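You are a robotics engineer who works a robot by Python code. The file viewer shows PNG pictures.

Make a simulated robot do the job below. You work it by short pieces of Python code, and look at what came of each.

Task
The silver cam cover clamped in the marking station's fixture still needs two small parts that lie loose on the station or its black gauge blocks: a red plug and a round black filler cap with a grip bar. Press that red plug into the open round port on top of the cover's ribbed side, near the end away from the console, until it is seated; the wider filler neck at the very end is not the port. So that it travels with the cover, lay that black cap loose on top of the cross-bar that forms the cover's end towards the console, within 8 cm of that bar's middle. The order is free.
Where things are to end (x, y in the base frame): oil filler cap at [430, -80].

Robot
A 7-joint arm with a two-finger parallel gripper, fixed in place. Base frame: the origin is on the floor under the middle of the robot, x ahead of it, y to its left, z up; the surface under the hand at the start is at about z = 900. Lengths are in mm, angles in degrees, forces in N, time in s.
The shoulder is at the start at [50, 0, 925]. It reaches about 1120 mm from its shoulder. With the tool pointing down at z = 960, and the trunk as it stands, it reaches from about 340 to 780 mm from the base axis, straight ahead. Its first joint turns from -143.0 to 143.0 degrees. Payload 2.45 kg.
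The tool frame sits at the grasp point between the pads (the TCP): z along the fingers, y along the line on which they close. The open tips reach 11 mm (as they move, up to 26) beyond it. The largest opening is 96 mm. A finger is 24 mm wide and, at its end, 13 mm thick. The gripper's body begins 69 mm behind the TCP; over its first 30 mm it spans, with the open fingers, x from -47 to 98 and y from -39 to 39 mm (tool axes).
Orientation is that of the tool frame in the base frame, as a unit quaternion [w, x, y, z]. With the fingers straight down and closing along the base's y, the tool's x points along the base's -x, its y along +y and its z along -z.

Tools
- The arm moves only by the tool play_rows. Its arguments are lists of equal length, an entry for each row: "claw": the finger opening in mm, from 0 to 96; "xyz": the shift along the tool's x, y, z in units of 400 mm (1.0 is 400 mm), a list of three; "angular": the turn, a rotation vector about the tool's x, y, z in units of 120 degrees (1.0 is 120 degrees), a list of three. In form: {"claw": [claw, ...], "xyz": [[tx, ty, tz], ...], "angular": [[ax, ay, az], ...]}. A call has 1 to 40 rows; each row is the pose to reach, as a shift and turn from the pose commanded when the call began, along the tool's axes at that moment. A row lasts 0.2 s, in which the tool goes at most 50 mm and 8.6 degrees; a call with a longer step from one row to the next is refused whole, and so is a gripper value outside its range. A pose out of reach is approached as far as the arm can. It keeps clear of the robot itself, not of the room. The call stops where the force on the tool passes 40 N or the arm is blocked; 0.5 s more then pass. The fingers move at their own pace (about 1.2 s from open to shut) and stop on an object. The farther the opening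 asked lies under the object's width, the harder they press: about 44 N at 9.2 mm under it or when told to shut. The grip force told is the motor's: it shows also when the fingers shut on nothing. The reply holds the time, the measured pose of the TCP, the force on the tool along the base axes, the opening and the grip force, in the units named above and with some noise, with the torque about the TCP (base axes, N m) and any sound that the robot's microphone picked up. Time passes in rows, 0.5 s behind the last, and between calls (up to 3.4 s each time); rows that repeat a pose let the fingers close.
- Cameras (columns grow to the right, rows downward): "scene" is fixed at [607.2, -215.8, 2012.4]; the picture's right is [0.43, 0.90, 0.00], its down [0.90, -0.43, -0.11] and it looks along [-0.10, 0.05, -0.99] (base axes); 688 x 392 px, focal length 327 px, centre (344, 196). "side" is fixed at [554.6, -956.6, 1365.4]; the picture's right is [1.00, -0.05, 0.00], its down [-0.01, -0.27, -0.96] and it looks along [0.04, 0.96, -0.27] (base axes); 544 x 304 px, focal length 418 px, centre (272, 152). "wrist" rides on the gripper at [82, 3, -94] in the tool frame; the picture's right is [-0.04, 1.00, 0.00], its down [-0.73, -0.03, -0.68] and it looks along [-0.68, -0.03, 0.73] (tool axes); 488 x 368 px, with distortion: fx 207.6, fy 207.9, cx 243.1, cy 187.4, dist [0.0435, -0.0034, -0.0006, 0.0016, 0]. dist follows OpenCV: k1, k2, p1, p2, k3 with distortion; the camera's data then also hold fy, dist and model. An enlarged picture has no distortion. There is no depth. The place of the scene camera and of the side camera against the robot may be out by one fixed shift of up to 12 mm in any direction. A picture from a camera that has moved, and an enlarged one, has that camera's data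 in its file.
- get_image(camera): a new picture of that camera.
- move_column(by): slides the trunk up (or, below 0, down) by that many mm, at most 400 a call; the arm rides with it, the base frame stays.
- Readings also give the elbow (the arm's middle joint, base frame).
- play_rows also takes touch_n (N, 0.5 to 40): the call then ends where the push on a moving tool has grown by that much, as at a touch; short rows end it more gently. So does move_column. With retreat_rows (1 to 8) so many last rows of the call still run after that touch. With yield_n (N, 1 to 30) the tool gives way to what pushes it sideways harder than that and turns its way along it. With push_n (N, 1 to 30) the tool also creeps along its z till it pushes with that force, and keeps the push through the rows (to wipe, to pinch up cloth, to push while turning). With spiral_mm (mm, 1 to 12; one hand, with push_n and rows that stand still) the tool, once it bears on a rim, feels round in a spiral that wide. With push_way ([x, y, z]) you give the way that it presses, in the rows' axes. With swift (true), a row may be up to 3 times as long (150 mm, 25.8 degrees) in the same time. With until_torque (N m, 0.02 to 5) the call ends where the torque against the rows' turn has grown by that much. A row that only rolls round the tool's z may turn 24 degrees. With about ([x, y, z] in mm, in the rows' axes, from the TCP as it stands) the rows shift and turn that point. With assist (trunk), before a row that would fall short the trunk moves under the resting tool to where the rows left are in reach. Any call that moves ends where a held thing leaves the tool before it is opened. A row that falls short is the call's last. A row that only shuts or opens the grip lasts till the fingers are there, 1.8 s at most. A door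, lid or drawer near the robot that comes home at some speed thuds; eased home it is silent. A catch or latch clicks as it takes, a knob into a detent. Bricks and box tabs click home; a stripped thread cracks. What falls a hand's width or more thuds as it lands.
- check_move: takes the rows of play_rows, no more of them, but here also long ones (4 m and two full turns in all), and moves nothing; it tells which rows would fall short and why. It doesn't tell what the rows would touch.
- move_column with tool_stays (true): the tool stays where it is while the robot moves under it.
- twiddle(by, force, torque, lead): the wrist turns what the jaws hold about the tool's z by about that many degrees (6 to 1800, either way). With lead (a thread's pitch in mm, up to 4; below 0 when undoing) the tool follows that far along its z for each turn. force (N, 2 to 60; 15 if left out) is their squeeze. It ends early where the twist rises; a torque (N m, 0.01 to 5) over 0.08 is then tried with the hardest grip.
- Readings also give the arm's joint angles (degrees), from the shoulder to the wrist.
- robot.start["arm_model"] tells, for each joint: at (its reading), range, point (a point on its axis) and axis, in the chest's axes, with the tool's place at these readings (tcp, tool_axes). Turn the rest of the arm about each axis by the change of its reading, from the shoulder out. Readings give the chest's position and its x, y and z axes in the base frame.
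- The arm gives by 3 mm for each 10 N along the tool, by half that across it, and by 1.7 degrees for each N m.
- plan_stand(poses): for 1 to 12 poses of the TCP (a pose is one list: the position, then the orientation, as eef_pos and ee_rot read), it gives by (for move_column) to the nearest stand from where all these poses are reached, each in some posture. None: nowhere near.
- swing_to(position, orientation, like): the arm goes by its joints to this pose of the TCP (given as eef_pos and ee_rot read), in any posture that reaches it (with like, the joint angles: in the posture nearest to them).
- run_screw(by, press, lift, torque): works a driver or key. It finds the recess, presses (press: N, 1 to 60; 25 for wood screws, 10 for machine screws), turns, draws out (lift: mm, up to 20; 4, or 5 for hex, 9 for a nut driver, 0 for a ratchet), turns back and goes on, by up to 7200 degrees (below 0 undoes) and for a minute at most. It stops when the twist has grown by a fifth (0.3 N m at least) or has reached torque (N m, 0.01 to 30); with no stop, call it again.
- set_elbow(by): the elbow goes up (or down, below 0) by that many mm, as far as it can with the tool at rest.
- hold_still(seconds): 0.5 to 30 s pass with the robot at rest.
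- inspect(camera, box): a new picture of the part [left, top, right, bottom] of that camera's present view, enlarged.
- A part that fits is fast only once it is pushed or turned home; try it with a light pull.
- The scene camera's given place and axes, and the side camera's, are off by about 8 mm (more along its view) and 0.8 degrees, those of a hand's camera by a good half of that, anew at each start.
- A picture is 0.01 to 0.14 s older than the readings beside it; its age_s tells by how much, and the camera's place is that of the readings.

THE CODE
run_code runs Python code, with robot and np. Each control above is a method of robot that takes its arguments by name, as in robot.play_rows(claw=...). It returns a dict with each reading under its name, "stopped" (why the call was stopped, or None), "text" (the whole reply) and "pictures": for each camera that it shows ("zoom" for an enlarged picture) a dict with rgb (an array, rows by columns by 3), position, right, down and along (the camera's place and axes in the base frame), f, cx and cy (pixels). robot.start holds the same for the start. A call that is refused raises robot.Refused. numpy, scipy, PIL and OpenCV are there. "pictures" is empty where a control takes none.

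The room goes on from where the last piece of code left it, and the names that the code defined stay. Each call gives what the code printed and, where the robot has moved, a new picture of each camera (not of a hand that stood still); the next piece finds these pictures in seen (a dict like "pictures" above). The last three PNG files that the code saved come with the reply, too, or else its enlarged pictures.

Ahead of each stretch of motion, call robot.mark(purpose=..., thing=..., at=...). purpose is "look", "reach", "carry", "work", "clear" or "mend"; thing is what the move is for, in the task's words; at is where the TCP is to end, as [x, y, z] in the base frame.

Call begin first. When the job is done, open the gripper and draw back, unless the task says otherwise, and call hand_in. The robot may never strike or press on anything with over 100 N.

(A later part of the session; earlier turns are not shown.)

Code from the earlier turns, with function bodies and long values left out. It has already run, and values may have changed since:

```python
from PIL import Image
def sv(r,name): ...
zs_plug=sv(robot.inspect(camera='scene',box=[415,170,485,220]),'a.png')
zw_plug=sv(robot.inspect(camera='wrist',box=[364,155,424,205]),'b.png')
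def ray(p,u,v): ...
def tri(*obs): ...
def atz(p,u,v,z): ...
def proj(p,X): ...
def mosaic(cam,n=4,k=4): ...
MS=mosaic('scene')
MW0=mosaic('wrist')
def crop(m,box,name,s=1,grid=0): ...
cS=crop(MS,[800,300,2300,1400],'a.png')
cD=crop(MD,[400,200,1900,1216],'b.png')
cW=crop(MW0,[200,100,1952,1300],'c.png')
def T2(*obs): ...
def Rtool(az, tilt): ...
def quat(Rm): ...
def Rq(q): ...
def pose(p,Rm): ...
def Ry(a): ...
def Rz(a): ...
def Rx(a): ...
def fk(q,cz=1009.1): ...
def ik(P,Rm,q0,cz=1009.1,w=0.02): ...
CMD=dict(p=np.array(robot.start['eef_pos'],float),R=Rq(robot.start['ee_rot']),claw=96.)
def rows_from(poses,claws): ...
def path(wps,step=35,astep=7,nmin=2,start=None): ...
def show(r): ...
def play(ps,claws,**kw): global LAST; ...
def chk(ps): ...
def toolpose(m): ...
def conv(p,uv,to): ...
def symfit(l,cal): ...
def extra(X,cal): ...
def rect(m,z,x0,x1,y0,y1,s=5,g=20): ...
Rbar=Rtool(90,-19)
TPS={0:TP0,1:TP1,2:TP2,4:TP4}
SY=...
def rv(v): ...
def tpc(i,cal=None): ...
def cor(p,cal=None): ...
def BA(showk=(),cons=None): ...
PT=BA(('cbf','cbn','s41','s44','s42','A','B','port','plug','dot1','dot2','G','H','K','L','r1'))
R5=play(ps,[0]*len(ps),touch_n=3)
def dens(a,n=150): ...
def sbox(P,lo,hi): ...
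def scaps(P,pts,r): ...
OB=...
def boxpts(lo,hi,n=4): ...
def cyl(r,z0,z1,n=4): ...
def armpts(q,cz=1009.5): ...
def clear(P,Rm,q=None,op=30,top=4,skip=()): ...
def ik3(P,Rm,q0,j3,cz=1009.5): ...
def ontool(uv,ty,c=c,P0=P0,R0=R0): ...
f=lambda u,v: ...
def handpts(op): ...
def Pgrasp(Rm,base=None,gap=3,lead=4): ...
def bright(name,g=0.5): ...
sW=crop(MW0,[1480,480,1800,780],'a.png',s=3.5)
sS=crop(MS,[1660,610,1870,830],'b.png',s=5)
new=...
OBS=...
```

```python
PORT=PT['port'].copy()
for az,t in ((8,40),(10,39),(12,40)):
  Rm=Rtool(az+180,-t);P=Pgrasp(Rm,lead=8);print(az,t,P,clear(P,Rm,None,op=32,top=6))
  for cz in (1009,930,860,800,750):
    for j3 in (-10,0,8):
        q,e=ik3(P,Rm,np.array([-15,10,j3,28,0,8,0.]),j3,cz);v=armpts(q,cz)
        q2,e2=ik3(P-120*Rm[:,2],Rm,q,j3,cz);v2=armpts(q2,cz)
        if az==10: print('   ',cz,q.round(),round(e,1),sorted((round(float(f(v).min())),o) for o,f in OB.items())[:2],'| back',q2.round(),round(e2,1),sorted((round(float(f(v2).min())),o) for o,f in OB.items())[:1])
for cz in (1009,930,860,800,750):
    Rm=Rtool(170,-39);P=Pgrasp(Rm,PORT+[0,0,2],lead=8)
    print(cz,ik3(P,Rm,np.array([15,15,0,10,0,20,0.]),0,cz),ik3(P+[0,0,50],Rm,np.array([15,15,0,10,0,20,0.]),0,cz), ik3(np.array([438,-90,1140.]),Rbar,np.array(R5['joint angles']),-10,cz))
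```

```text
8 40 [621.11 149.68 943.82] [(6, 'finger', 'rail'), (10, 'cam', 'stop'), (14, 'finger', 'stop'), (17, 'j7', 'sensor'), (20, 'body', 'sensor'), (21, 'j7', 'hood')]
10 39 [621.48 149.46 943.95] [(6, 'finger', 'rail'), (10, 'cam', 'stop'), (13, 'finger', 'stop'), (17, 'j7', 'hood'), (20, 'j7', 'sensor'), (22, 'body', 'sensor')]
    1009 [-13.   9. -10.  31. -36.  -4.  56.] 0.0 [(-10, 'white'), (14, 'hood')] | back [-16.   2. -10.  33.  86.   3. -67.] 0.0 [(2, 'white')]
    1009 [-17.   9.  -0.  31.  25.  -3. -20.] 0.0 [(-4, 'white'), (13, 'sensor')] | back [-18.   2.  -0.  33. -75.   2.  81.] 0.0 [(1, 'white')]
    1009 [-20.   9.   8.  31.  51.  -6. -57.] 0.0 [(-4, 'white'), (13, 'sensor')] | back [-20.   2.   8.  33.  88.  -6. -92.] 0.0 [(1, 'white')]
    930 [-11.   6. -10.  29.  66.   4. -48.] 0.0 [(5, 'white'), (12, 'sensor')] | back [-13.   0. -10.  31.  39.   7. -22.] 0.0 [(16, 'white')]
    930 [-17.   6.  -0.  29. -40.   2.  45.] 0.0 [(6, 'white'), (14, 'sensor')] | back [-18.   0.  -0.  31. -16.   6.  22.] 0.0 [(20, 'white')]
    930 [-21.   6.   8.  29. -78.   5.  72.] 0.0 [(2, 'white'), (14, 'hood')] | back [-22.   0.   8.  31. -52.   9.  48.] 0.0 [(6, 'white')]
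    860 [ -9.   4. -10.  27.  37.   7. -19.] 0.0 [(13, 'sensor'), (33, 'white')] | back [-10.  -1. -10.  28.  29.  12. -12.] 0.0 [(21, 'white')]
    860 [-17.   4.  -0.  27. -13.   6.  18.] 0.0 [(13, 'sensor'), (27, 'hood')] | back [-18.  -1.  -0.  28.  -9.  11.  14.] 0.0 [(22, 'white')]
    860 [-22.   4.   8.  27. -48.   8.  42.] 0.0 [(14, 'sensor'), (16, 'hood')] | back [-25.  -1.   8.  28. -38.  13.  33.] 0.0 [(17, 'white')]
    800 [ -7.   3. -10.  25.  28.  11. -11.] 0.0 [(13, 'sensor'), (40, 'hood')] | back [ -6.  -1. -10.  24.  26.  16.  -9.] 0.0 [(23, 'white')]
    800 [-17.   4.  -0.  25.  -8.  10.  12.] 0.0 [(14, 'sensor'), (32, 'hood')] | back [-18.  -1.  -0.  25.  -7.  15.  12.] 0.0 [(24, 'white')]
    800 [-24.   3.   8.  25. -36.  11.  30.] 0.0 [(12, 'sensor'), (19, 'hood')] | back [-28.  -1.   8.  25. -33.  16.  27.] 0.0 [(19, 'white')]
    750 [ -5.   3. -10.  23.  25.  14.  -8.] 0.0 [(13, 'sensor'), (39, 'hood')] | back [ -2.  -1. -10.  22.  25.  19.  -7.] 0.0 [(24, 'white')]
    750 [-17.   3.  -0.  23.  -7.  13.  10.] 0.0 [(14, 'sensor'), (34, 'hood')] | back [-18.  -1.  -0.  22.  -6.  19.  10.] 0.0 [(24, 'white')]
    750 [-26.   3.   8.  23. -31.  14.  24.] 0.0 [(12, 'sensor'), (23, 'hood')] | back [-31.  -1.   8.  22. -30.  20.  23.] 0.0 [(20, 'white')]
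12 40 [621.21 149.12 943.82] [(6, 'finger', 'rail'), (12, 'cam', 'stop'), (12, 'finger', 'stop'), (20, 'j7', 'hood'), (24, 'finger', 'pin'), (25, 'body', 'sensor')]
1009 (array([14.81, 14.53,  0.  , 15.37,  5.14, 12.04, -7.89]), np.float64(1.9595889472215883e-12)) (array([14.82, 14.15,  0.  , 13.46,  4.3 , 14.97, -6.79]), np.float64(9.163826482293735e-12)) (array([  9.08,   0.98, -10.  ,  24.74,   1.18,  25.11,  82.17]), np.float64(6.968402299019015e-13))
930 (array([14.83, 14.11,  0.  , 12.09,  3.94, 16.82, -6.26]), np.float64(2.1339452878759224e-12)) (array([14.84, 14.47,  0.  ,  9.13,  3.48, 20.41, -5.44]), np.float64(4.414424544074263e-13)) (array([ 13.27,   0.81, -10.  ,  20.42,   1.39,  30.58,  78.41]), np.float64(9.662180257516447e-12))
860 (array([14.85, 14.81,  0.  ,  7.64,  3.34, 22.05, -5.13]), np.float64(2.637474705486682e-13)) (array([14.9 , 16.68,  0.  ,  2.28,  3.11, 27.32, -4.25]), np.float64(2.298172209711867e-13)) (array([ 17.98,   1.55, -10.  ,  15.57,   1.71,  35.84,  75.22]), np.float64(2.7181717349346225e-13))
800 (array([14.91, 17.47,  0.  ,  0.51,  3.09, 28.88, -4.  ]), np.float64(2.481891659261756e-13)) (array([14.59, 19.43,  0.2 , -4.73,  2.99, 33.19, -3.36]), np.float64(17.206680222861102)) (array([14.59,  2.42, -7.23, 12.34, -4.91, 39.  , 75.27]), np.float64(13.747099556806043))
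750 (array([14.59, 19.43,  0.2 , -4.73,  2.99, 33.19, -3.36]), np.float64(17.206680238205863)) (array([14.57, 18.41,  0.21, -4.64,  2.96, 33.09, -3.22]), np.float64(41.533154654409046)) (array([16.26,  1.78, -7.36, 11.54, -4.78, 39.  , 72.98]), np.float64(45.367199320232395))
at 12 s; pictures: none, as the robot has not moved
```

```python
Rpl=Rtool(192,-39.5);Ppl=Pgrasp(Rpl,lead=8)
CMD.update(p=np.array([438,-104.3,1082.]),R=Rbar)
W=np.array([485,45,1140.])
ps=path([(CMD['p']-36*Rbar[:,2],Rbar),(np.array([450,-45,1142.]),Rtool(135,-24)),(W,Rpl)],step=30)
def simul(ps,q,cz,op=32,j3s=(-16,-8,2),skip=()):
    qs={j:np.array(q,float) for j in j3s}
    for P,Rm in ps:
        s=[]
        for j in j3s:
            qs[j],e=ik3(P,Rm,qs[j],j,cz);v=armpts(qs[j],cz);s.append((*min((round(float(f(v).min())),o) for o,f in OB.items()),round(qs[j][4]),round(qs[j][5])))
        print(P.round(),clear(P,Rm,None,op,top=2,skip=skip),s)
    return qs[j3s[1]]
q=simul(ps,R5['joint angles'],1009.8);chk(ps)
ps2=path([(np.array([515,112,1075.]),Rpl),(Ppl-85*Rpl[:,2]+[0,0,8],Rpl),(Ppl,Rpl)],start=(W,Rpl),step=25)
q=simul(ps2,q,865)
```

```text
[ 438. -100. 1096.] [(-4, 'finger', 'cap'), (27, 'finger', 'cover')] [(62, 'white', 14, 22), (68, 'white', -3, 22), (76, 'white', -25, 23)]
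[ 438.  -91. 1117.] [(17, 'finger', 'cap'), (48, 'finger', 'cover')] [(66, 'white', 14, 24), (68, 'white', -3, 23), (69, 'white', -24, 24)]
[ 438.  -84. 1124.] [(23, 'finger', 'cap'), (54, 'finger', 'cover')] [(61, 'white', 14, 23), (60, 'white', -4, 23), (61, 'white', -25, 24)]
[ 440.  -77. 1130.] [(29, 'finger', 'cap'), (60, 'finger', 'cover')] [(55, 'white', 14, 23), (55, 'white', -4, 22), (57, 'white', -26, 24)]
[ 441.  -71. 1135.] [(34, 'finger', 'cap'), (65, 'finger', 'cover')] [(51, 'white', 15, 22), (51, 'white', -4, 21), (52, 'white', -26, 23)]
[ 443.  -65. 1138.] [(37, 'finger', 'cap'), (65, 'j7', 'white')] [(50, 'white', 16, 21), (49, 'white', -4, 21), (49, 'white', -27, 22)]
[ 446.  -58. 1140.] [(40, 'finger', 'cap'), (61, 'j7', 'white')] [(47, 'white', 17, 20), (48, 'white', -3, 20), (46, 'white', -27, 21)]
[ 448.  -52. 1142.] [(42, 'finger', 'cap'), (60, 'j7', 'white')] [(46, 'white', 18, 19), (49, 'white', -2, 19), (45, 'white', -27, 20)]
[ 450.  -44. 1142.] [(44, 'finger', 'cap'), (56, 'j7', 'white')] [(45, 'white', 20, 19), (46, 'white', -1, 18), (45, 'white', -27, 19)]
[ 453.  -36. 1142.] [(45, 'finger', 'cap'), (58, 'j7', 'white')] [(48, 'white', 23, 17), (46, 'white', 0, 16), (49, 'white', -28, 18)]
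[ 456.  -27. 1142.] [(48, 'finger', 'cap'), (57, 'j7', 'white')] [(51, 'white', 26, 16), (48, 'white', 2, 15), (54, 'white', -27, 16)]
[ 459.  -18. 1142.] [(53, 'finger', 'cap'), (57, 'j7', 'white')] [(54, 'white', 31, 15), (50, 'white', 5, 14), (59, 'white', -27, 15)]
[ 463.   -8. 1142.] [(57, 'j7', 'white'), (58, 'finger', 'cap')] [(56, 'white', 36, 14), (53, 'white', 10, 12), (63, 'white', -25, 13)]
[ 467.    2. 1142.] [(56, 'j7', 'white'), (59, 'body', 'white')] [(57, 'white', 42, 13), (56, 'white', 15, 11), (66, 'white', -23, 12)]
[ 471.   12. 1141.] [(53, 'body', 'white'), (55, 'j7', 'white')] [(59, 'white', 49, 13), (57, 'white', 23, 10), (66, 'white', -19, 10)]
[ 475.   23. 1141.] [(47, 'body', 'white'), (55, 'j7', 'white')] [(59, 'white', 57, 13), (59, 'white', 32, 10), (65, 'white', -13, 9)]
[ 480.   34. 1141.] [(42, 'body', 'white'), (54, 'j7', 'white')] [(59, 'white', 64, 13), (59, 'white', 42, 9), (61, 'white', -4, 8)]
[ 483.   42. 1140.] [(40, 'body', 'white'), (52, 'j7', 'white')] [(58, 'white', 69, 13), (58, 'white', 49, 10), (59, 'white', 4, 7)]
[ 485.   45. 1140.] [(39, 'body', 'white'), (51, 'j7', 'white')] [(58, 'white', 71, 13), (58, 'white', 52, 10), (58, 'white', 7, 7)]
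every row is in reach
[ 487.   54. 1133.] [(33, 'body', 'white'), (42, 'j7', 'white')] [(50, 'white', 55, 22), (49, 'white', 33, 18), (54, 'white', 0, 17)]
[ 492.   73. 1118.] [(25, 'j7', 'white'), (33, 'body', 'white')] [(33, 'white', 53, 20), (34, 'white', 31, 17), (47, 'white', -3, 15)]
[ 499.   90. 1102.] [(16, 'j7', 'white'), (27, 'body', 'white')] [(19, 'white', 52, 18), (25, 'white', 29, 15), (38, 'white', -6, 14)]
[ 508.  104. 1086.] [(12, 'j7', 'white'), (36, 'body', 'white')] [(9, 'white', 51, 17), (19, 'white', 27, 14), (29, 'white', -9, 13)]
[ 519.  115. 1070.] [(17, 'j7', 'white'), (48, 'finger', 'sensor')] [(2, 'white', 51, 16), (14, 'white', 27, 13), (21, 'white', -11, 12)]
[ 533.  124. 1054.] [(31, 'j7', 'white'), (39, 'finger', 'sensor')] [(6, 'white', 52, 15), (14, 'white', 27, 12), (21, 'white', -12, 11)]
[ 550.  132. 1037.] [(25, 'body', 'hood'), (31, 'finger', 'sensor')] [(11, 'white', 52, 14), (20, 'white', 27, 11), (28, 'white', -13, 10)]
[ 566.  137. 1020.] [(10, 'body', 'hood'), (29, 'finger', 'sensor')] [(11, 'white', 54, 13), (21, 'white', 28, 10), (23, 'white', -14, 9)]
[ 581.  141. 1002.] [(11, 'body', 'hood'), (21, 'finger', 'stop')] [(11, 'white', 55, 12), (19, 'white', 29, 9), (22, 'white', -16, 8)]
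[595. 145. 984.] [(14, 'body', 'hood'), (17, 'finger', 'stop')] [(20, 'white', 57, 11), (22, 'sensor', 30, 8), (22, 'sensor', -17, 7)]
[608. 148. 964.] [(15, 'finger', 'stop'), (18, 'finger', 'rail')] [(19, 'sensor', 60, 10), (19, 'sensor', 32, 7), (19, 'sensor', -18, 7)]
[617. 149. 950.] [(4, 'finger', 'rail'), (13, 'finger', 'stop')] [(17, 'sensor', 62, 9), (18, 'sensor', 34, 7), (18, 'sensor', -20, 6)]
[621. 149. 944.] [(6, 'finger', 'rail'), (12, 'cam', 'stop')] [(17, 'sensor', 63, 9), (18, 'sensor', 35, 6), (17, 'sensor', -20, 6)]
at 12 s; pictures: scene, wrist, side
```

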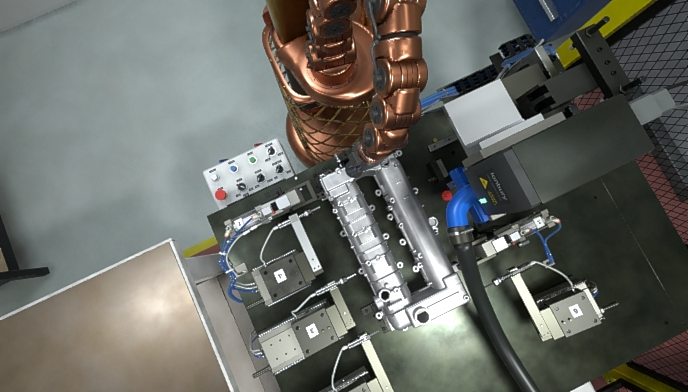

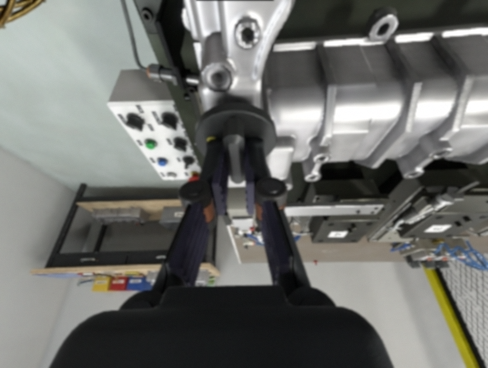

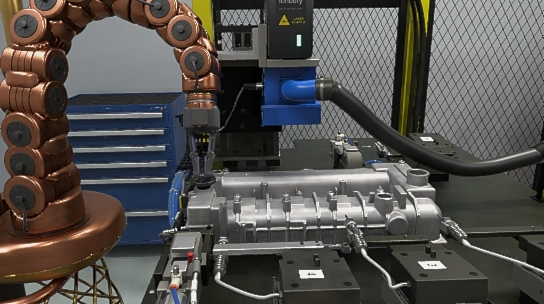

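```python
robot.mark(purpose='clear',thing='black filler cap',at=[float(v) for v in ps[1][0]])
here=(CMD['p'].copy(),Rbar)
r=play([here]+ps[:2],[34]*3)
if r['stopped'] is None:
    robot.mark(purpose='reach',thing='red plug',at=[float(v) for v in W])
    R6=play(ps[2:],[34]*len(ps[2:]))
    MW6=mosaic('wrist');cW6=crop(MW6,[100,0,1852,1200],'a.png');MD6=mosaic('side');cD6=crop(MD6,[200,0,1400,1100],'b.png')
    zs6=sv(robot.inspect(camera='scene',box=[305,135,425,215]),'c.png');zs6['cam']='scene'
    print(toolpose(MW6)[0],fk(R6['joint angles'])[0])
```

```text
clock: 13.6
eef_pos: [439.2, -90.7, 1117.5]
ee_rot: [0.115, 0.691, 0.704, -0.115]
contact_force: [0.1, 0.1, -0.8]
wrist_torque: [-0.01, 0.02, 0.01]
opening: 33.6
grip_force: 0.1
joint angles: [10.3, 1.0, -12.2, 25.8, 6.1, 23.5, 78.7]
elbow: [235.5, 58.3, 1452.4]
joints allow a turn about the tool's z of: [120.0, -290.0]
trunk travel left (down, up): [-584.0, 56.0]
chest position: [-0.5, 0.1, 1009.9]
chest axes: [[1.0, 0.0, 0.0], [0.0, 1.0, -0.0001], [0.0, 0.0001, 1.0]]
err [1.19 0.71 0.32] [0.37 0.22 0.09]
clock: 17.5
eef_pos: [485.6, 46.6, 1142.3]
ee_rot: [0.336, -0.098, 0.936, 0.036]
contact_force: [0.8, -0.8, -0.2]
wrist_torque: [0.01, 0.04, -0.02]
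opening: 33.6
grip_force: 0.1
joint angles: [-4.1, -4.5, 8.6, 33.4, -27.4, 7.6, 12.0]
elbow: [139.3, -45.2, 1452.9]
joints allow a turn about the tool's z of: [230.0, -210.0]
trunk travel left (down, up): [-584.0, 56.0]
chest position: [-0.5, 0.1, 1009.9]
chest axes: [[1.0, 0.0, 0.0], [0.0, 1.0, -0.0001], [0.0, 0.0001, 1.0]]
err [0.6 1.6 2.3] [ 0.09  0.02 -0.01]
wrist pos std [0. 0. 0.] ['stopped', 'text', 'taken', 'pictures']
side pos std [0. 0. 0.] ['stopped', 'text', 'taken', 'pictures']
c.png (392, 688, 3) {'position': array([ 607.2, -215.8, 2012.4]), 'right': array([0.43, 0.9 , 0.  ]), 'down': array([ 0.9 , -0.43, -0.11]), 'along': array([-0.1 ,  0.05, -0.99]), 'f': 1603.4, 'cx': 241.1, 'cy': 298.9, 'age_s': 0.043}
[ 485.12   44.74 1140.91] [ 484.68   45.54 1141.31]
at 17 s; pictures: scene, wrist, side, a.png, b.png, c.png
```

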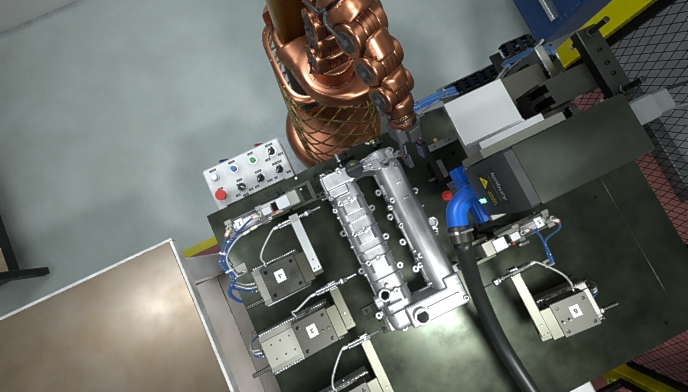

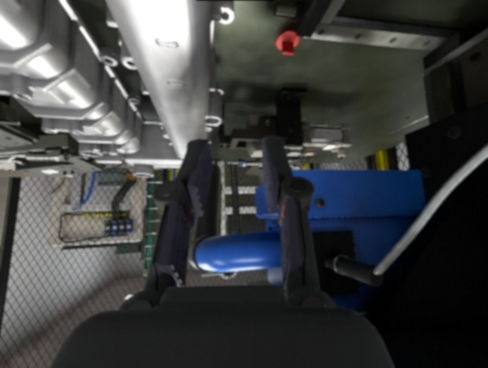

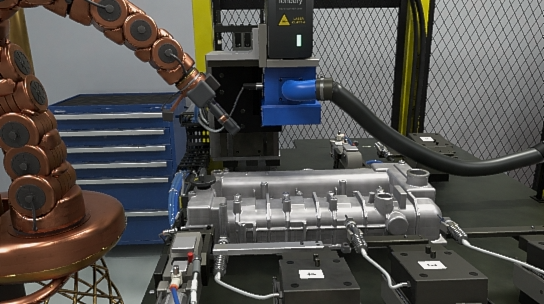

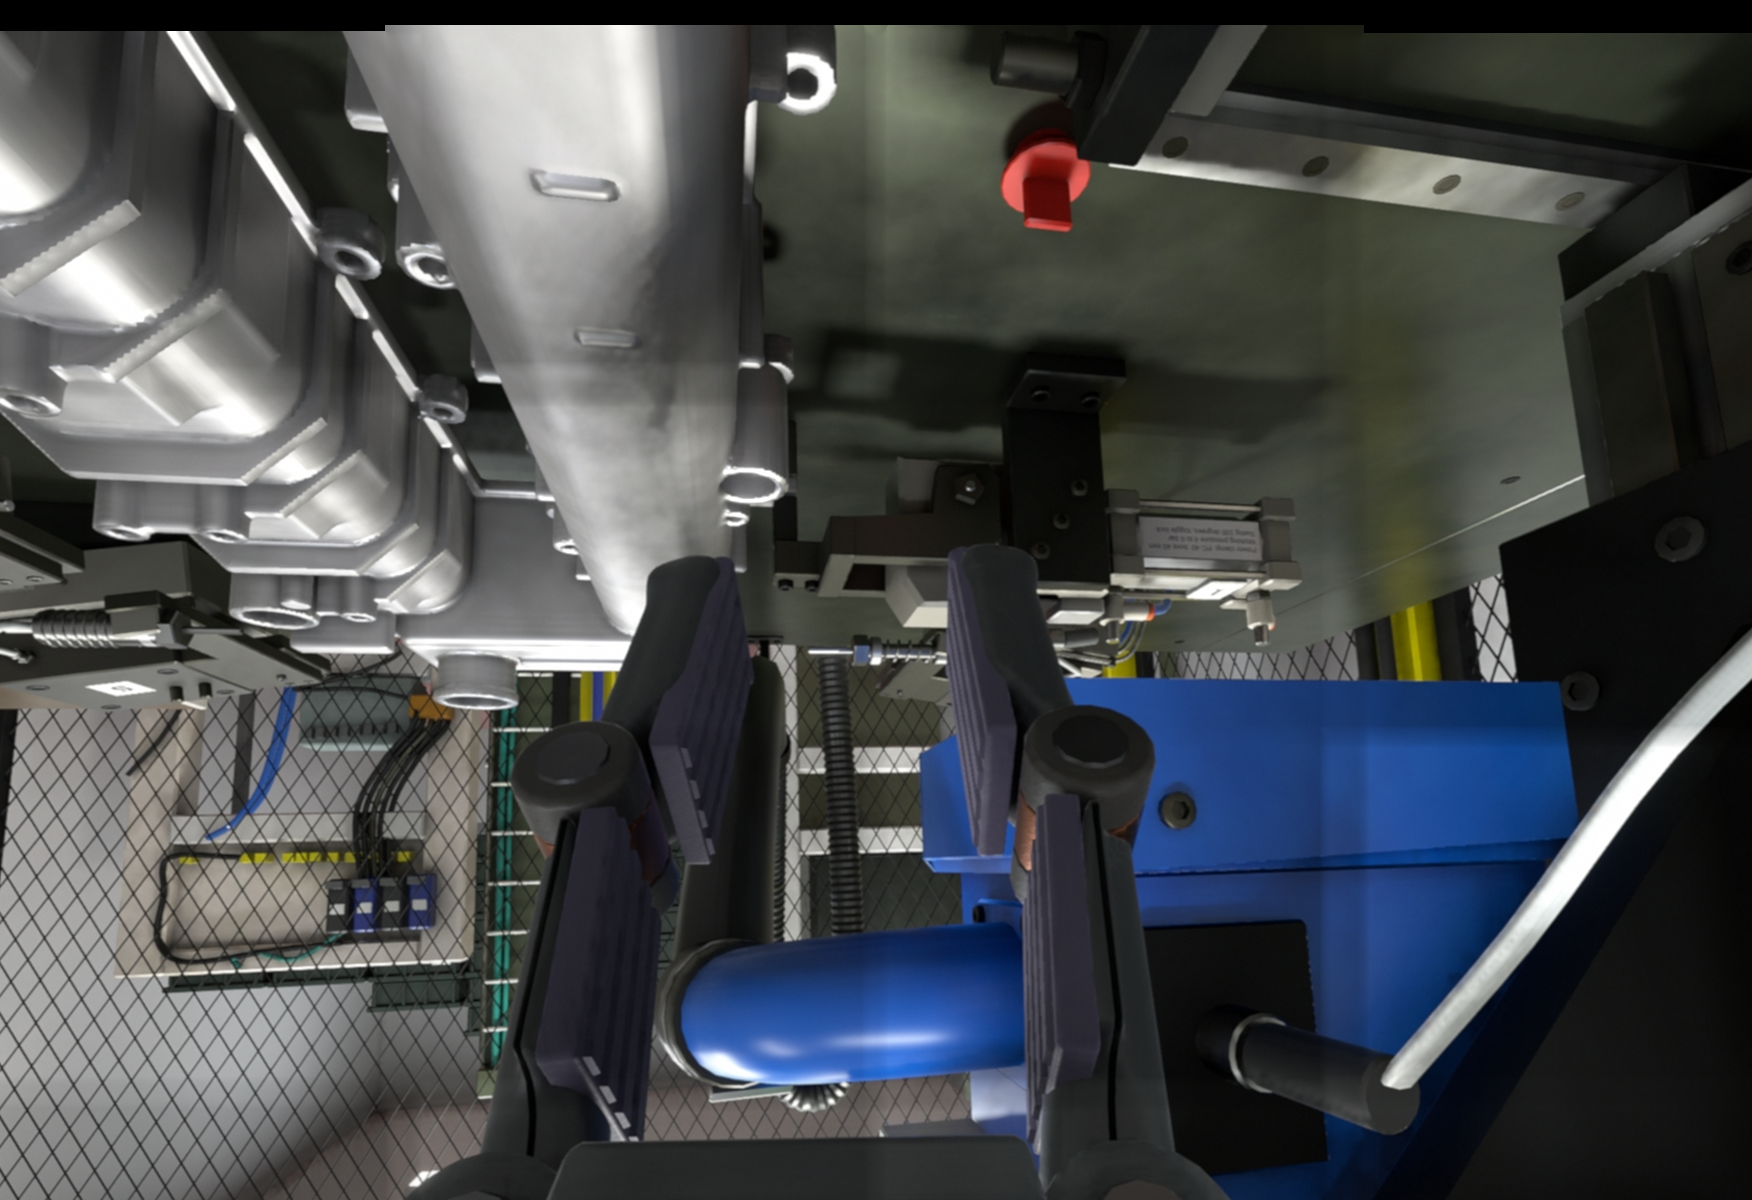

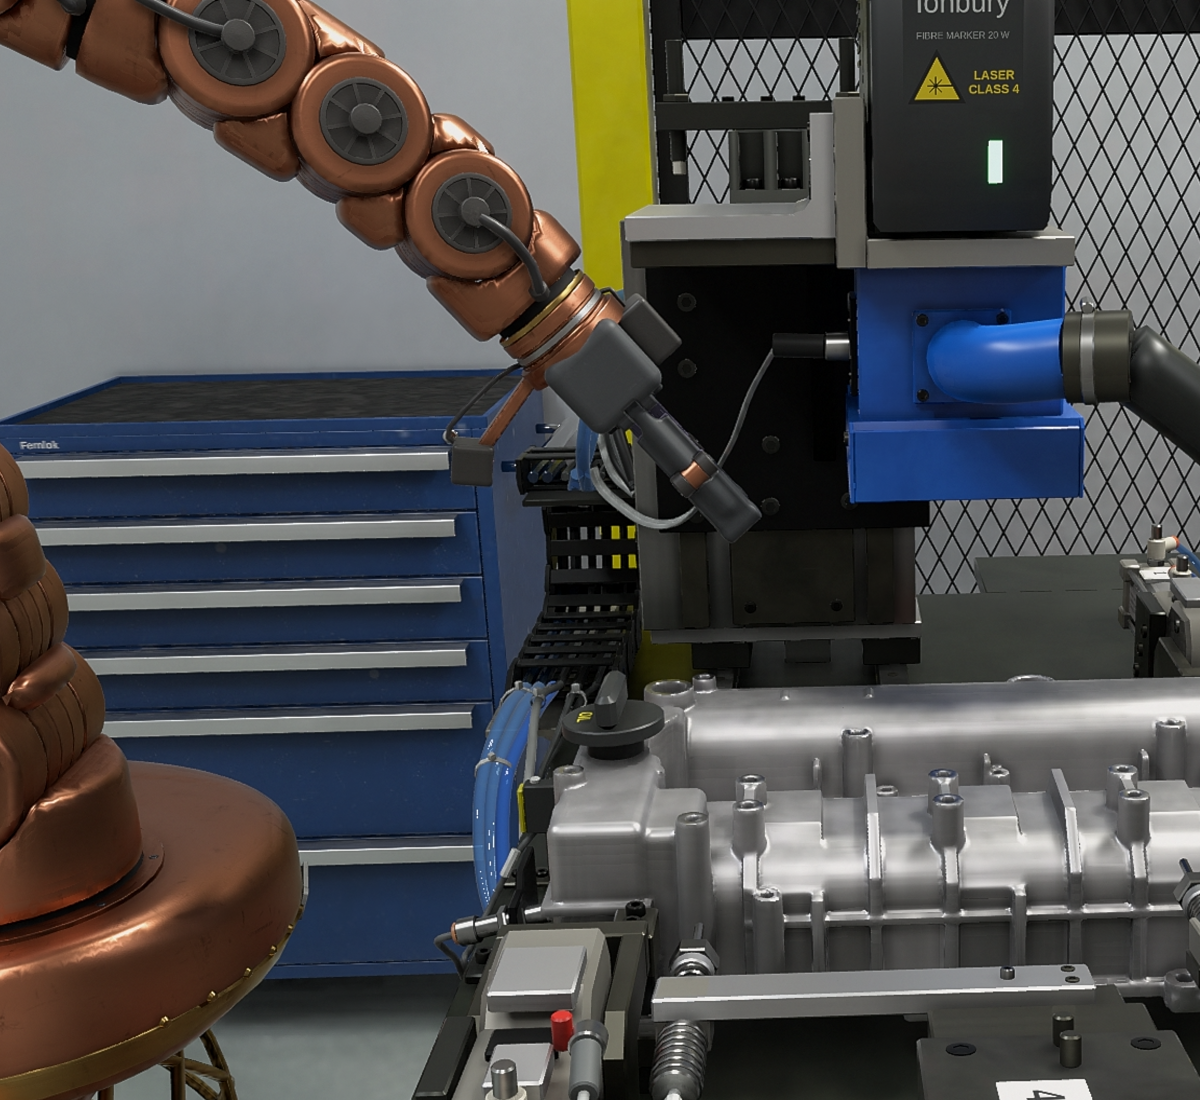

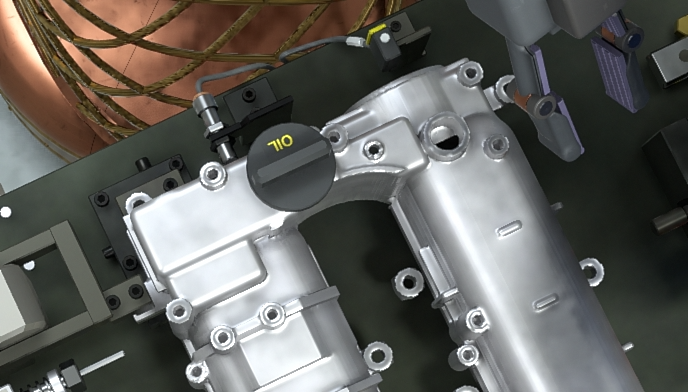

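```python
TPS[6]=toolpose(MW6);cW6['pid']=6;MW6['pid']=6
for k,uv in dict(plug=(1046,178),tab1=(1026,225),tab2=(1072,229),spin=(997,60),st3=(1079,158),st4=(1136,165),rl=(1110,167),port=(278,617),neck=(475,701),J=(27,405),K=(118,529),L=(224,535),M=(358,617),lab3=(122,688),boss=(752,485),hBL=(920,753),sen=(1378,1095),sc1=(1680,539),sc2=(1579,691)).items(): OBS.append((k,cW6,uv))
OBS+=[('boss',cS,(932,587)),('boss',cD,(830,480)),('hBL',cD,(651,303)),('hBL',cW,(1583,833)),('hBL',cS,(996,388)),('sen',cD6,(774,346)),('sc1',cD6,(769,505)),('sc2',cD6,(848,501))]
SY['k34']=[(6,cW6,(568,755),(1,-1)),(6,cW6,(1091,740),(1,1))]
PT=BA(('plug','tab1','tab2','st1','st3','st0','rl','hBL','sen','sc1','port','B'))
print('cap',T2((zs6,291,167),(cD6,613,718)))
c6=cor(cW6);d6=cor(cD6)
cab=dens(np.array([(773,352),(752,390),(733,440),(712,480),(695,510),(665,525),(630,517),(600,490)],float))
for u in [(1400,1075),(1530,925),(1620,800),(1750,650)]:
    print('lead',min((tri((c6,*u),(d6,*v)) for v in cab),key=lambda t:t[1][0]))
for u in [(1559,682),(1070,679)]:
    o,d=ray(c6,*u);print('hood lower edge',o+d*(PT['hBL'][0]-o[0])/d[0])
zw6=sv(robot.inspect(camera='wrist',box=[262,20,312,62]),'a.png');zw6.update(cam='wrist',pid=6)
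```

```text
scene [-4.85 -4.26 19.26  0.54 -0.01 -0.39] sd [2.55 2.32 1.9  0.13 0.15 0.11]
side [ 3.17  5.74 17.19 -0.33 -0.81  0.52] sd [1.38 1.95 1.65 0.09 0.12 0.09]
wrist [ 4.28  3.64  2.65 -0.09  0.02 -0.03] sd [0.26 1.14 1.03 0.1  0.12 0.08]
0 [ 0.55 -0.66  0.04  0.22  0.1  -0.02] sd [0.5  0.58 0.45 0.11 0.09 0.07]
1 [ 0.   -0.02  0.48 -0.01 -0.05  0.  ] sd [0.41 0.43 0.42 0.1  0.08 0.08]
2 [-0.1   0.28 -0.21  0.    0.01  0.05] sd [0.42 0.44 0.43 0.1  0.09 0.08]
4 [-0.09 -1.13  0.35  0.    0.01  0.02] sd [0.47 0.68 0.43 0.09 0.08 0.07]
6 [-0.3   3.31 -0.6  -0.12 -0.13 -0.77] sd [0.57 1.29 0.56 0.1  0.11 0.16]
rms 19.31155733730901
outlier r1 scene (939, 289) [ 0.61 -3.04]
outlier pl1 side (1001, 385) [1.87 3.64]
outlier lab3 wrist (122, 688) [-371.57 -104.11]
outlier hBL wrist (920, 753) [48.19 -2.7 ]
outlier hBL side (651, 303) [ -3.1 -20.1]
outlier hBL wrist (1583, 833) [-1.04 30.26]
outlier hBL scene (996, 388) [-12.65   3.12]
outlier sc1 side (769, 505) [ 0.23 -8.76]
outlier sc2 side (848, 501) [ -0.07 -43.73]
plug [627.2  148.04 916.78] [1.42 1.4  2.05]
tab1 [627.24 138.66 936.46] [1.37 1.34 1.96]
tab2 [627.3  156.79 936.21] [1.39 1.39 1.97]
st1 [504.13 134.88 957.16] [1.15 1.51 2.16]
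st3 [575.56 135.57 957.48] [1.25 1.34 1.88]
st0 [504.39 134.37 906.49] [1.21 1.6  2.38]
rl [614.3  166.27 921.25] [1.4  1.44 2.03]
hBL [ 565.8    97.64 1137.56] [1.73 1.71 1.72]
sen [ 520.25  159.35 1213.63] [1.21 1.61 1.6 ]
sc1 [ 510.12  240.1  1098.06] [1.33 2.09 1.59]
port [ 801.45 -184.36 1040.33] [0.96 1.02 1.71]
B [ 430.42  -74.4  1038.85] [0.56 0.74 1.66]
k96 [ 12.25  61.22 -39.88] [0.37 0.47 1.58]
k40 [ 12.23  32.99 -24.94] [0.37 0.2  1.61]
k11 [ 12.26  18.08 -24.4 ] [0.38 0.22 1.62]
k34 [ 12.25  30.02 -24.77] [0.38 0.3  1.65]
cap (array([ 438.73, -108.28, 1055.81]), array([0.36, 0.36]))
lead (array([ 517.53,  162.4 , 1209.21]), array([0.09, 0.09]))
lead (array([ 501.65,  179.48, 1179.77]), array([0.21, 0.21]))
lead (array([ 492.38,  191.68, 1156.79]), array([0.23, 0.23]))
lead (array([ 480.54,  208.56, 1131.67]), array([0.09, 0.09]))
hood lower edge [ 565.8   269.37 1118.23]
hood lower edge [ 565.8   119.17 1119.28]
a.png (372, 488, 3) {'position': array([ 364.6,   22.5, 1161.9]), 'right': array([-0.18,  0.98,  0.03]), 'down': array([ 0.14, -0.  ,  0.99]), 'along': array([ 0.97,  0.18, -0.13]), 'f': 1931.6, 'cx': -154.0, 'cy': 1513.5, 'age_s': 0.05}
at 17 s; pictures: a.png
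```

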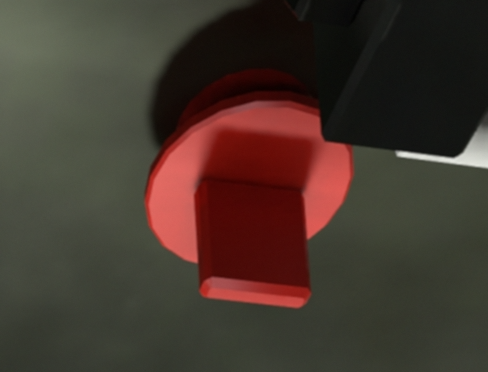

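```python
OBS=[o for o in OBS if not ((o[1] is cW6 and o[0] in('lab3','hBL')) or o[0] in('sc1','sc2','r1','pl1'))]
PT=BA(('plug','tab1','tab2','st1','st3','st0','rl','hBL','sen','port','B'))
print('cap',T2((zs6,291,167),(cD6,613,718)))
c6=cor(cW6)
for u in [(1559,682),(1070,679)]:
    o,d=ray(c6,*u);print('hood lower edge',o+d*(PT['hBL'][0]-o[0])/d[0])
print('disc',T2((zw6,249,183),(zs_plug,321,201),(zw_plug,240,186)),'tabtop',T2((zw6,255,296),(zs_plug,335,195.5),(zw_plug,267.5,224)))
c=cor(zw6)
for u in [(196,183),(306,193),(200,290),(311,298)]:
    o,d=ray(c,*u);print(o+d*(PT['plug'][0]-1-o[0])/d[0])
```

```text
scene [-1.97 -7.78 17.2   0.32 -0.13 -0.26] sd [2.37 2.26 1.48 0.13 0.14 0.1 ]
side [ 1.58  5.16 14.96 -0.48 -0.66  0.49] sd [1.28 1.73 1.54 0.08 0.11 0.09]
wrist [ 4.34  2.69  2.99 -0.09  0.    0.11] sd [0.22 1.02 0.84 0.1  0.1  0.08]
0 [ 0.16  0.14 -0.13  0.02  0.07  0.01] sd [0.44 0.46 0.44 0.08 0.08 0.06]
1 [ 0.09 -0.21  0.7  -0.02 -0.04 -0.  ] sd [0.4  0.43 0.43 0.1  0.08 0.08]
2 [ 0.04  0.03 -0.17 -0.    0.01  0.04] sd [0.41 0.43 0.43 0.1  0.09 0.08]
4 [ 0.05 -0.23 -0.25 -0.    0.02 -0.03] sd [0.43 0.49 0.41 0.09 0.08 0.07]
6 [-0.31  0.23  0.01  0.09 -0.03 -0.07] sd [0.55 0.54 0.49 0.09 0.09 0.08]
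rms 0.5545995186046526
plug [628.99 149.46 913.5 ] [1.34 1.02 1.93]
tab1 [628.84 139.79 933.62] [1.29 0.95 1.84]
tab2 [629.   158.19 933.2 ] [1.32 1.   1.85]
st1 [505.22 136.59 953.68] [1.09 1.22 2.05]
st3 [576.71 136.21 955.  ] [1.19 0.92 1.77]
st0 [505.54 135.97 902.74] [1.14 1.3  2.26]
rl [616.02 167.86 917.87] [1.34 1.08 1.92]
hBL [ 569.25  114.15 1117.37] [0.96 0.95 1.52]
sen [ 520.78  157.55 1214.04] [1.06 1.02 1.39]
port [ 803.61 -183.53 1037.98] [0.88 0.85 1.56]
B [ 430.68  -73.65 1036.53] [0.52 0.51 1.48]
k96 [ 12.34  61.56 -38.68] [0.37 0.45 1.39]
k40 [ 12.33  33.14 -23.68] [0.37 0.19 1.42]
k11 [ 12.34  18.18 -23.04] [0.37 0.22 1.43]
k34 [ 12.34  30.2  -23.46] [0.38 0.29 1.47]
cap (array([ 438.89, -107.14, 1053.29]), array([0.32, 0.32]))
hood lower edge [ 569.25  274.59 1117.62]
hood lower edge [ 569.25  119.1  1118.21]
disc (array([629.13, 149.33, 913.47]), array([0.51, 0.29, 0.64])) tabtop (array([629.19, 148.97, 933.02]), array([0.11, 0.06, 0.14]))
[627.99 139.52 915.26]
[627.99 158.2  914.58]
[627.99 139.11 934.1 ]
[627.99 157.82 933.26]
at 17 s; pictures: none, as the robot has not moved
```

```python
PLUG=np.array([629.0,149.0,914.])
OB['stop']=lambda P:np.minimum(sbox(P,(504,136,900),(577,156,955.5)),sbox(P,(504,150,900),(577,178,943)))
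OB['sensor']=lambda P:np.minimum(scaps(P,[(521,157,1214),(570,157,1214)],10),scaps(P,[(517,162,1209),(502,179,1180),(492,192,1157),(480,208,1131),(450,230,1088),(410,250,1100)],4))
OB['column']=lambda P:sbox(P,(350,240,900),(640,500,1300))
OB['rail']=lambda P:sbox(P,(592,167,900),(616,500,918.5))
Ppl=Pgrasp(Rpl,lead=8)
robot.mark(purpose='reach',thing='red plug',at=[float(v) for v in W])
R7=robot.move_column(by=-145,tool_stays=True);print(R7['text'])
```

```text
clock: 20.2
eef_pos: [485.5, 46.4, 1142.7]
ee_rot: [0.335, -0.098, 0.936, 0.037]
contact_force: [0.8, 0.9, -0.4]
wrist_torque: [-0.01, -0.01, 0.0]
opening: 33.6
grip_force: 0.1
joint angles: [-16.5, -5.3, 10.6, 25.5, -26.9, 18.6, 10.7]
elbow: [108.9, -69.9, 1348.8]
trunk travel left (down, up): [-439.0, 201.0]
chest position: [-0.1, 1.3, 862.8]
chest axes: [[1.0, 0.0, 0.0], [0.0, 1.0, -0.0001], [0.0, 0.0001, 1.0]]
at 20 s; pictures: scene, wrist, side
```

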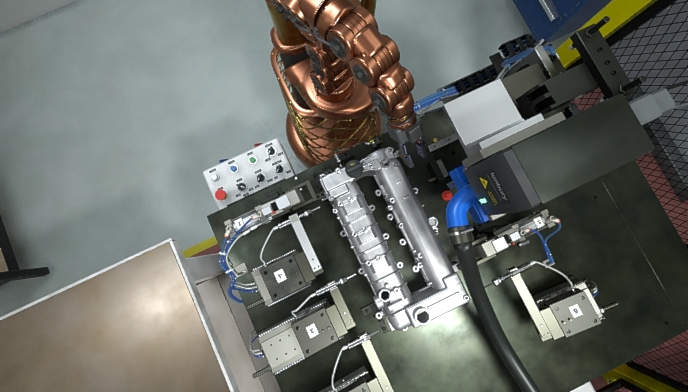

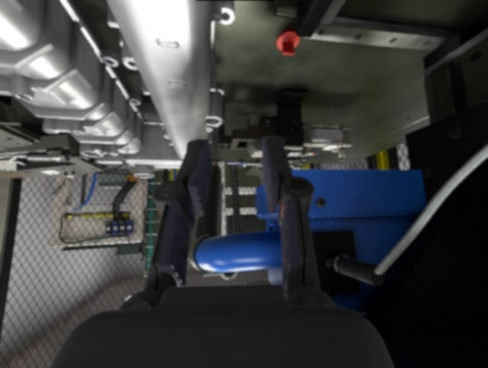

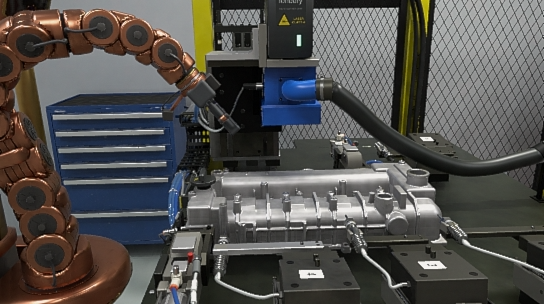

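```python
CZ=863.
CMD.update(p=np.array([485.3,45.8,1142.]),R=Rpl)
def mincl(P,qs,op=34):
    l=clear(P,Rpl,None,op,top=3,skip=[('finger','rail')])
    for j in qs:
        qs[j],e=ik3(P,Rpl,qs[j],j,CZ);v=armpts(qs[j],CZ);d=min((round(float(OB[o](v).min())),'arm%d'%j,o) for o in('hood','white','sensor','headside','bluebox','column'));l.append(d)
    return sorted(l)[:3]
qs={6:np.array(R7['joint angles']),14:np.array(R7['joint angles'])}
for z,xs,ys in [(1100,(490,510,530),(55,70,85)),(1060,(510,530,550),(85,100,115)),(1025,(540,552,564),(105,118,130)),(995,(565,575,585),(118,128,138)),(970,(592,598,604),(130,138,146))]:
    res=sorted((([c[0] for c in m],x,y,m) for x in xs for y in ys for m in [mincl(np.array([x,y,z],float),qs)]),reverse=True)
    for r_ in res[:3]: print(z,r_[1:])
print(Ppl,mincl(Ppl,qs))
```

```text
1100 (490, 55, [(37, 'finger', 'bossD'), (44, 'j7', 'white'), (46, 'finger', 'tube')])
1100 (510, 55, [(37, 'j7', 'white'), (38, 'arm6', 'white'), (46, 'finger', 'tube')])
1100 (490, 70, [(34, 'j7', 'white'), (40, 'finger', 'bossD'), (46, 'body', 'white')])
1060 (510, 100, [(30, 'j7', 'white'), (35, 'arm14', 'white'), (38, 'arm6', 'white')])
1060 (510, 85, [(30, 'finger', 'tube'), (31, 'finger', 'bossD'), (36, 'j7', 'white')])
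1060 (530, 85, [(29, 'arm6', 'white'), (30, 'finger', 'tube'), (34, 'j7', 'white')])
1025 (540, 118, [(36, 'arm14', 'white'), (38, 'body', 'hood'), (42, 'arm6', 'white')])
1025 (540, 105, [(33, 'finger', 'tube'), (37, 'finger', 'flange'), (39, 'body', 'bossD')])
1025 (552, 105, [(28, 'body', 'hood'), (33, 'finger', 'tube'), (36, 'finger', 'flange')])
995 (585, 118, [(15, 'body', 'hood'), (15, 'finger', 'stop'), (21, 'finger', 'pin')])
995 (585, 128, [(14, 'body', 'hood'), (15, 'finger', 'stop'), (23, 'finger', 'pin')])
995 (575, 138, [(13, 'finger', 'stop'), (19, 'body', 'hood'), (20, 'finger', 'pin')])
970 (604, 146, [(16, 'finger', 'stop'), (22, 'j7', 'hood'), (26, 'arm6', 'sensor')])
970 (604, 138, [(15, 'finger', 'stop'), (23, 'j7', 'hood'), (25, 'finger', 'pin')])
970 (604, 130, [(14, 'finger', 'stop'), (21, 'finger', 'pin'), (23, 'j7', 'hood')])
[621.27 147.36 943.29] [(12, 'cam', 'stop'), (12, 'finger', 'stop'), (16, 'arm14', 'hood')]
at 20 s; pictures: none, as the robot has not moved
```

```python
WIN=[np.array(v,float) for v in [(492,62,1098),(510,98,1058),(545,125,1025),(581,138,998)]]
ps=path([(w,Rpl) for w in WIN],step=24)
qs={6:np.array(R7['joint angles']),14:np.array(R7['joint angles'])}
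for P,_ in ps: print(P.round(),mincl(P,qs))
r=chk(ps+[(np.array([604,144,972.]),Rpl),(Ppl,Rpl)])
if 'every row is in reach' in r:
    robot.mark(purpose='reach',thing='red plug',at=[float(v) for v in Ppl])
    R8=play(ps,[34]*len(ps))
    MW8=mosaic('wrist');cW8=crop(MW8,[100,0,1852,1200],'a.png');MD8=mosaic('side');cD8=crop(MD8,[400,0,1500,800],'b.png')
    zs8=sv(robot.inspect(camera='scene',box=[390,140,490,220]),'c.png');zs8['cam']='scene'
    print(toolpose(MW8)[0],fk(R8['joint angles'],CZ)[0])
```

```text
[ 486.   48. 1132.] [(39, 'body', 'white'), (48, 'j7', 'white'), (61, 'arm6', 'white')]
[ 489.   55. 1111.] [(41, 'j7', 'white'), (47, 'body', 'white'), (48, 'finger', 'bossD')]
[ 493.   65. 1093.] [(34, 'finger', 'bossD'), (40, 'j7', 'white'), (43, 'finger', 'tube')]
[ 499.   79. 1077.] [(33, 'finger', 'bossD'), (35, 'j7', 'white'), (37, 'finger', 'tube')]
[ 507.   94. 1063.] [(31, 'j7', 'white'), (38, 'finger', 'bossD'), (39, 'finger', 'tube')]
[ 518.  106. 1049.] [(32, 'arm14', 'white'), (38, 'arm6', 'white'), (39, 'j7', 'white')]
[ 532.  117. 1036.] [(29, 'arm14', 'white'), (35, 'arm6', 'white'), (46, 'body', 'hood')]
[ 547.  126. 1023.] [(29, 'body', 'hood'), (32, 'arm14', 'white'), (38, 'arm6', 'white')]
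[ 563.  133. 1010.] [(19, 'body', 'hood'), (24, 'arm14', 'white'), (26, 'arm6', 'white')]
[ 576.  137. 1002.] [(15, 'body', 'hood'), (19, 'finger', 'stop'), (22, 'arm14', 'white')]
[581. 138. 998.] [(13, 'body', 'hood'), (17, 'finger', 'stop'), (21, 'arm14', 'white')]
every row is in reach
clock: 22.9
eef_pos: [582.1, 139.7, 995.2]
ee_rot: [0.335, -0.098, 0.936, 0.037]
contact_force: [-0.4, -0.3, 0.9]
wrist_torque: [0.01, -0.02, -0.02]
opening: 33.6
grip_force: 0.1
joint angles: [-18.3, 1.4, 3.6, 28.1, -21.5, 8.5, 19.7]
elbow: [238.4, 33.8, 1306.4]
joints allow a turn about the tool's z of: [210.0, -220.0]
trunk travel left (down, up): [-439.0, 201.0]
chest position: [-0.1, 1.4, 862.9]
chest axes: [[1.0, 0.0, 0.0], [0.0, 1.0, -0.0001], [0.0, 0.0001, 1.0]]
err [ 1.1  1.7 -2.8] [0.18 0.13 0.03]
wrist pos std [0. 0. 0.] ['stopped', 'text', 'taken', 'pictures']
side pos std [0. 0. 0.] ['stopped', 'text', 'taken', 'pictures']
c.png (392, 688, 3) {'position': array([ 607.2, -215.8, 2012.4]), 'right': array([0.43, 0.9 , 0.  ]), 'down': array([ 0.9 , -0.43, -0.11]), 'along': array([-0.1 ,  0.05, -0.99]), 'f': 1603.4, 'cx': -126.4, 'cy': 274.4, 'age_s': 0.05}
[581.18 139.04 996.35] [580.07 137.57 994.81]
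at 23 s; pictures: scene, wrist, side, a.png, b.png, c.png
```

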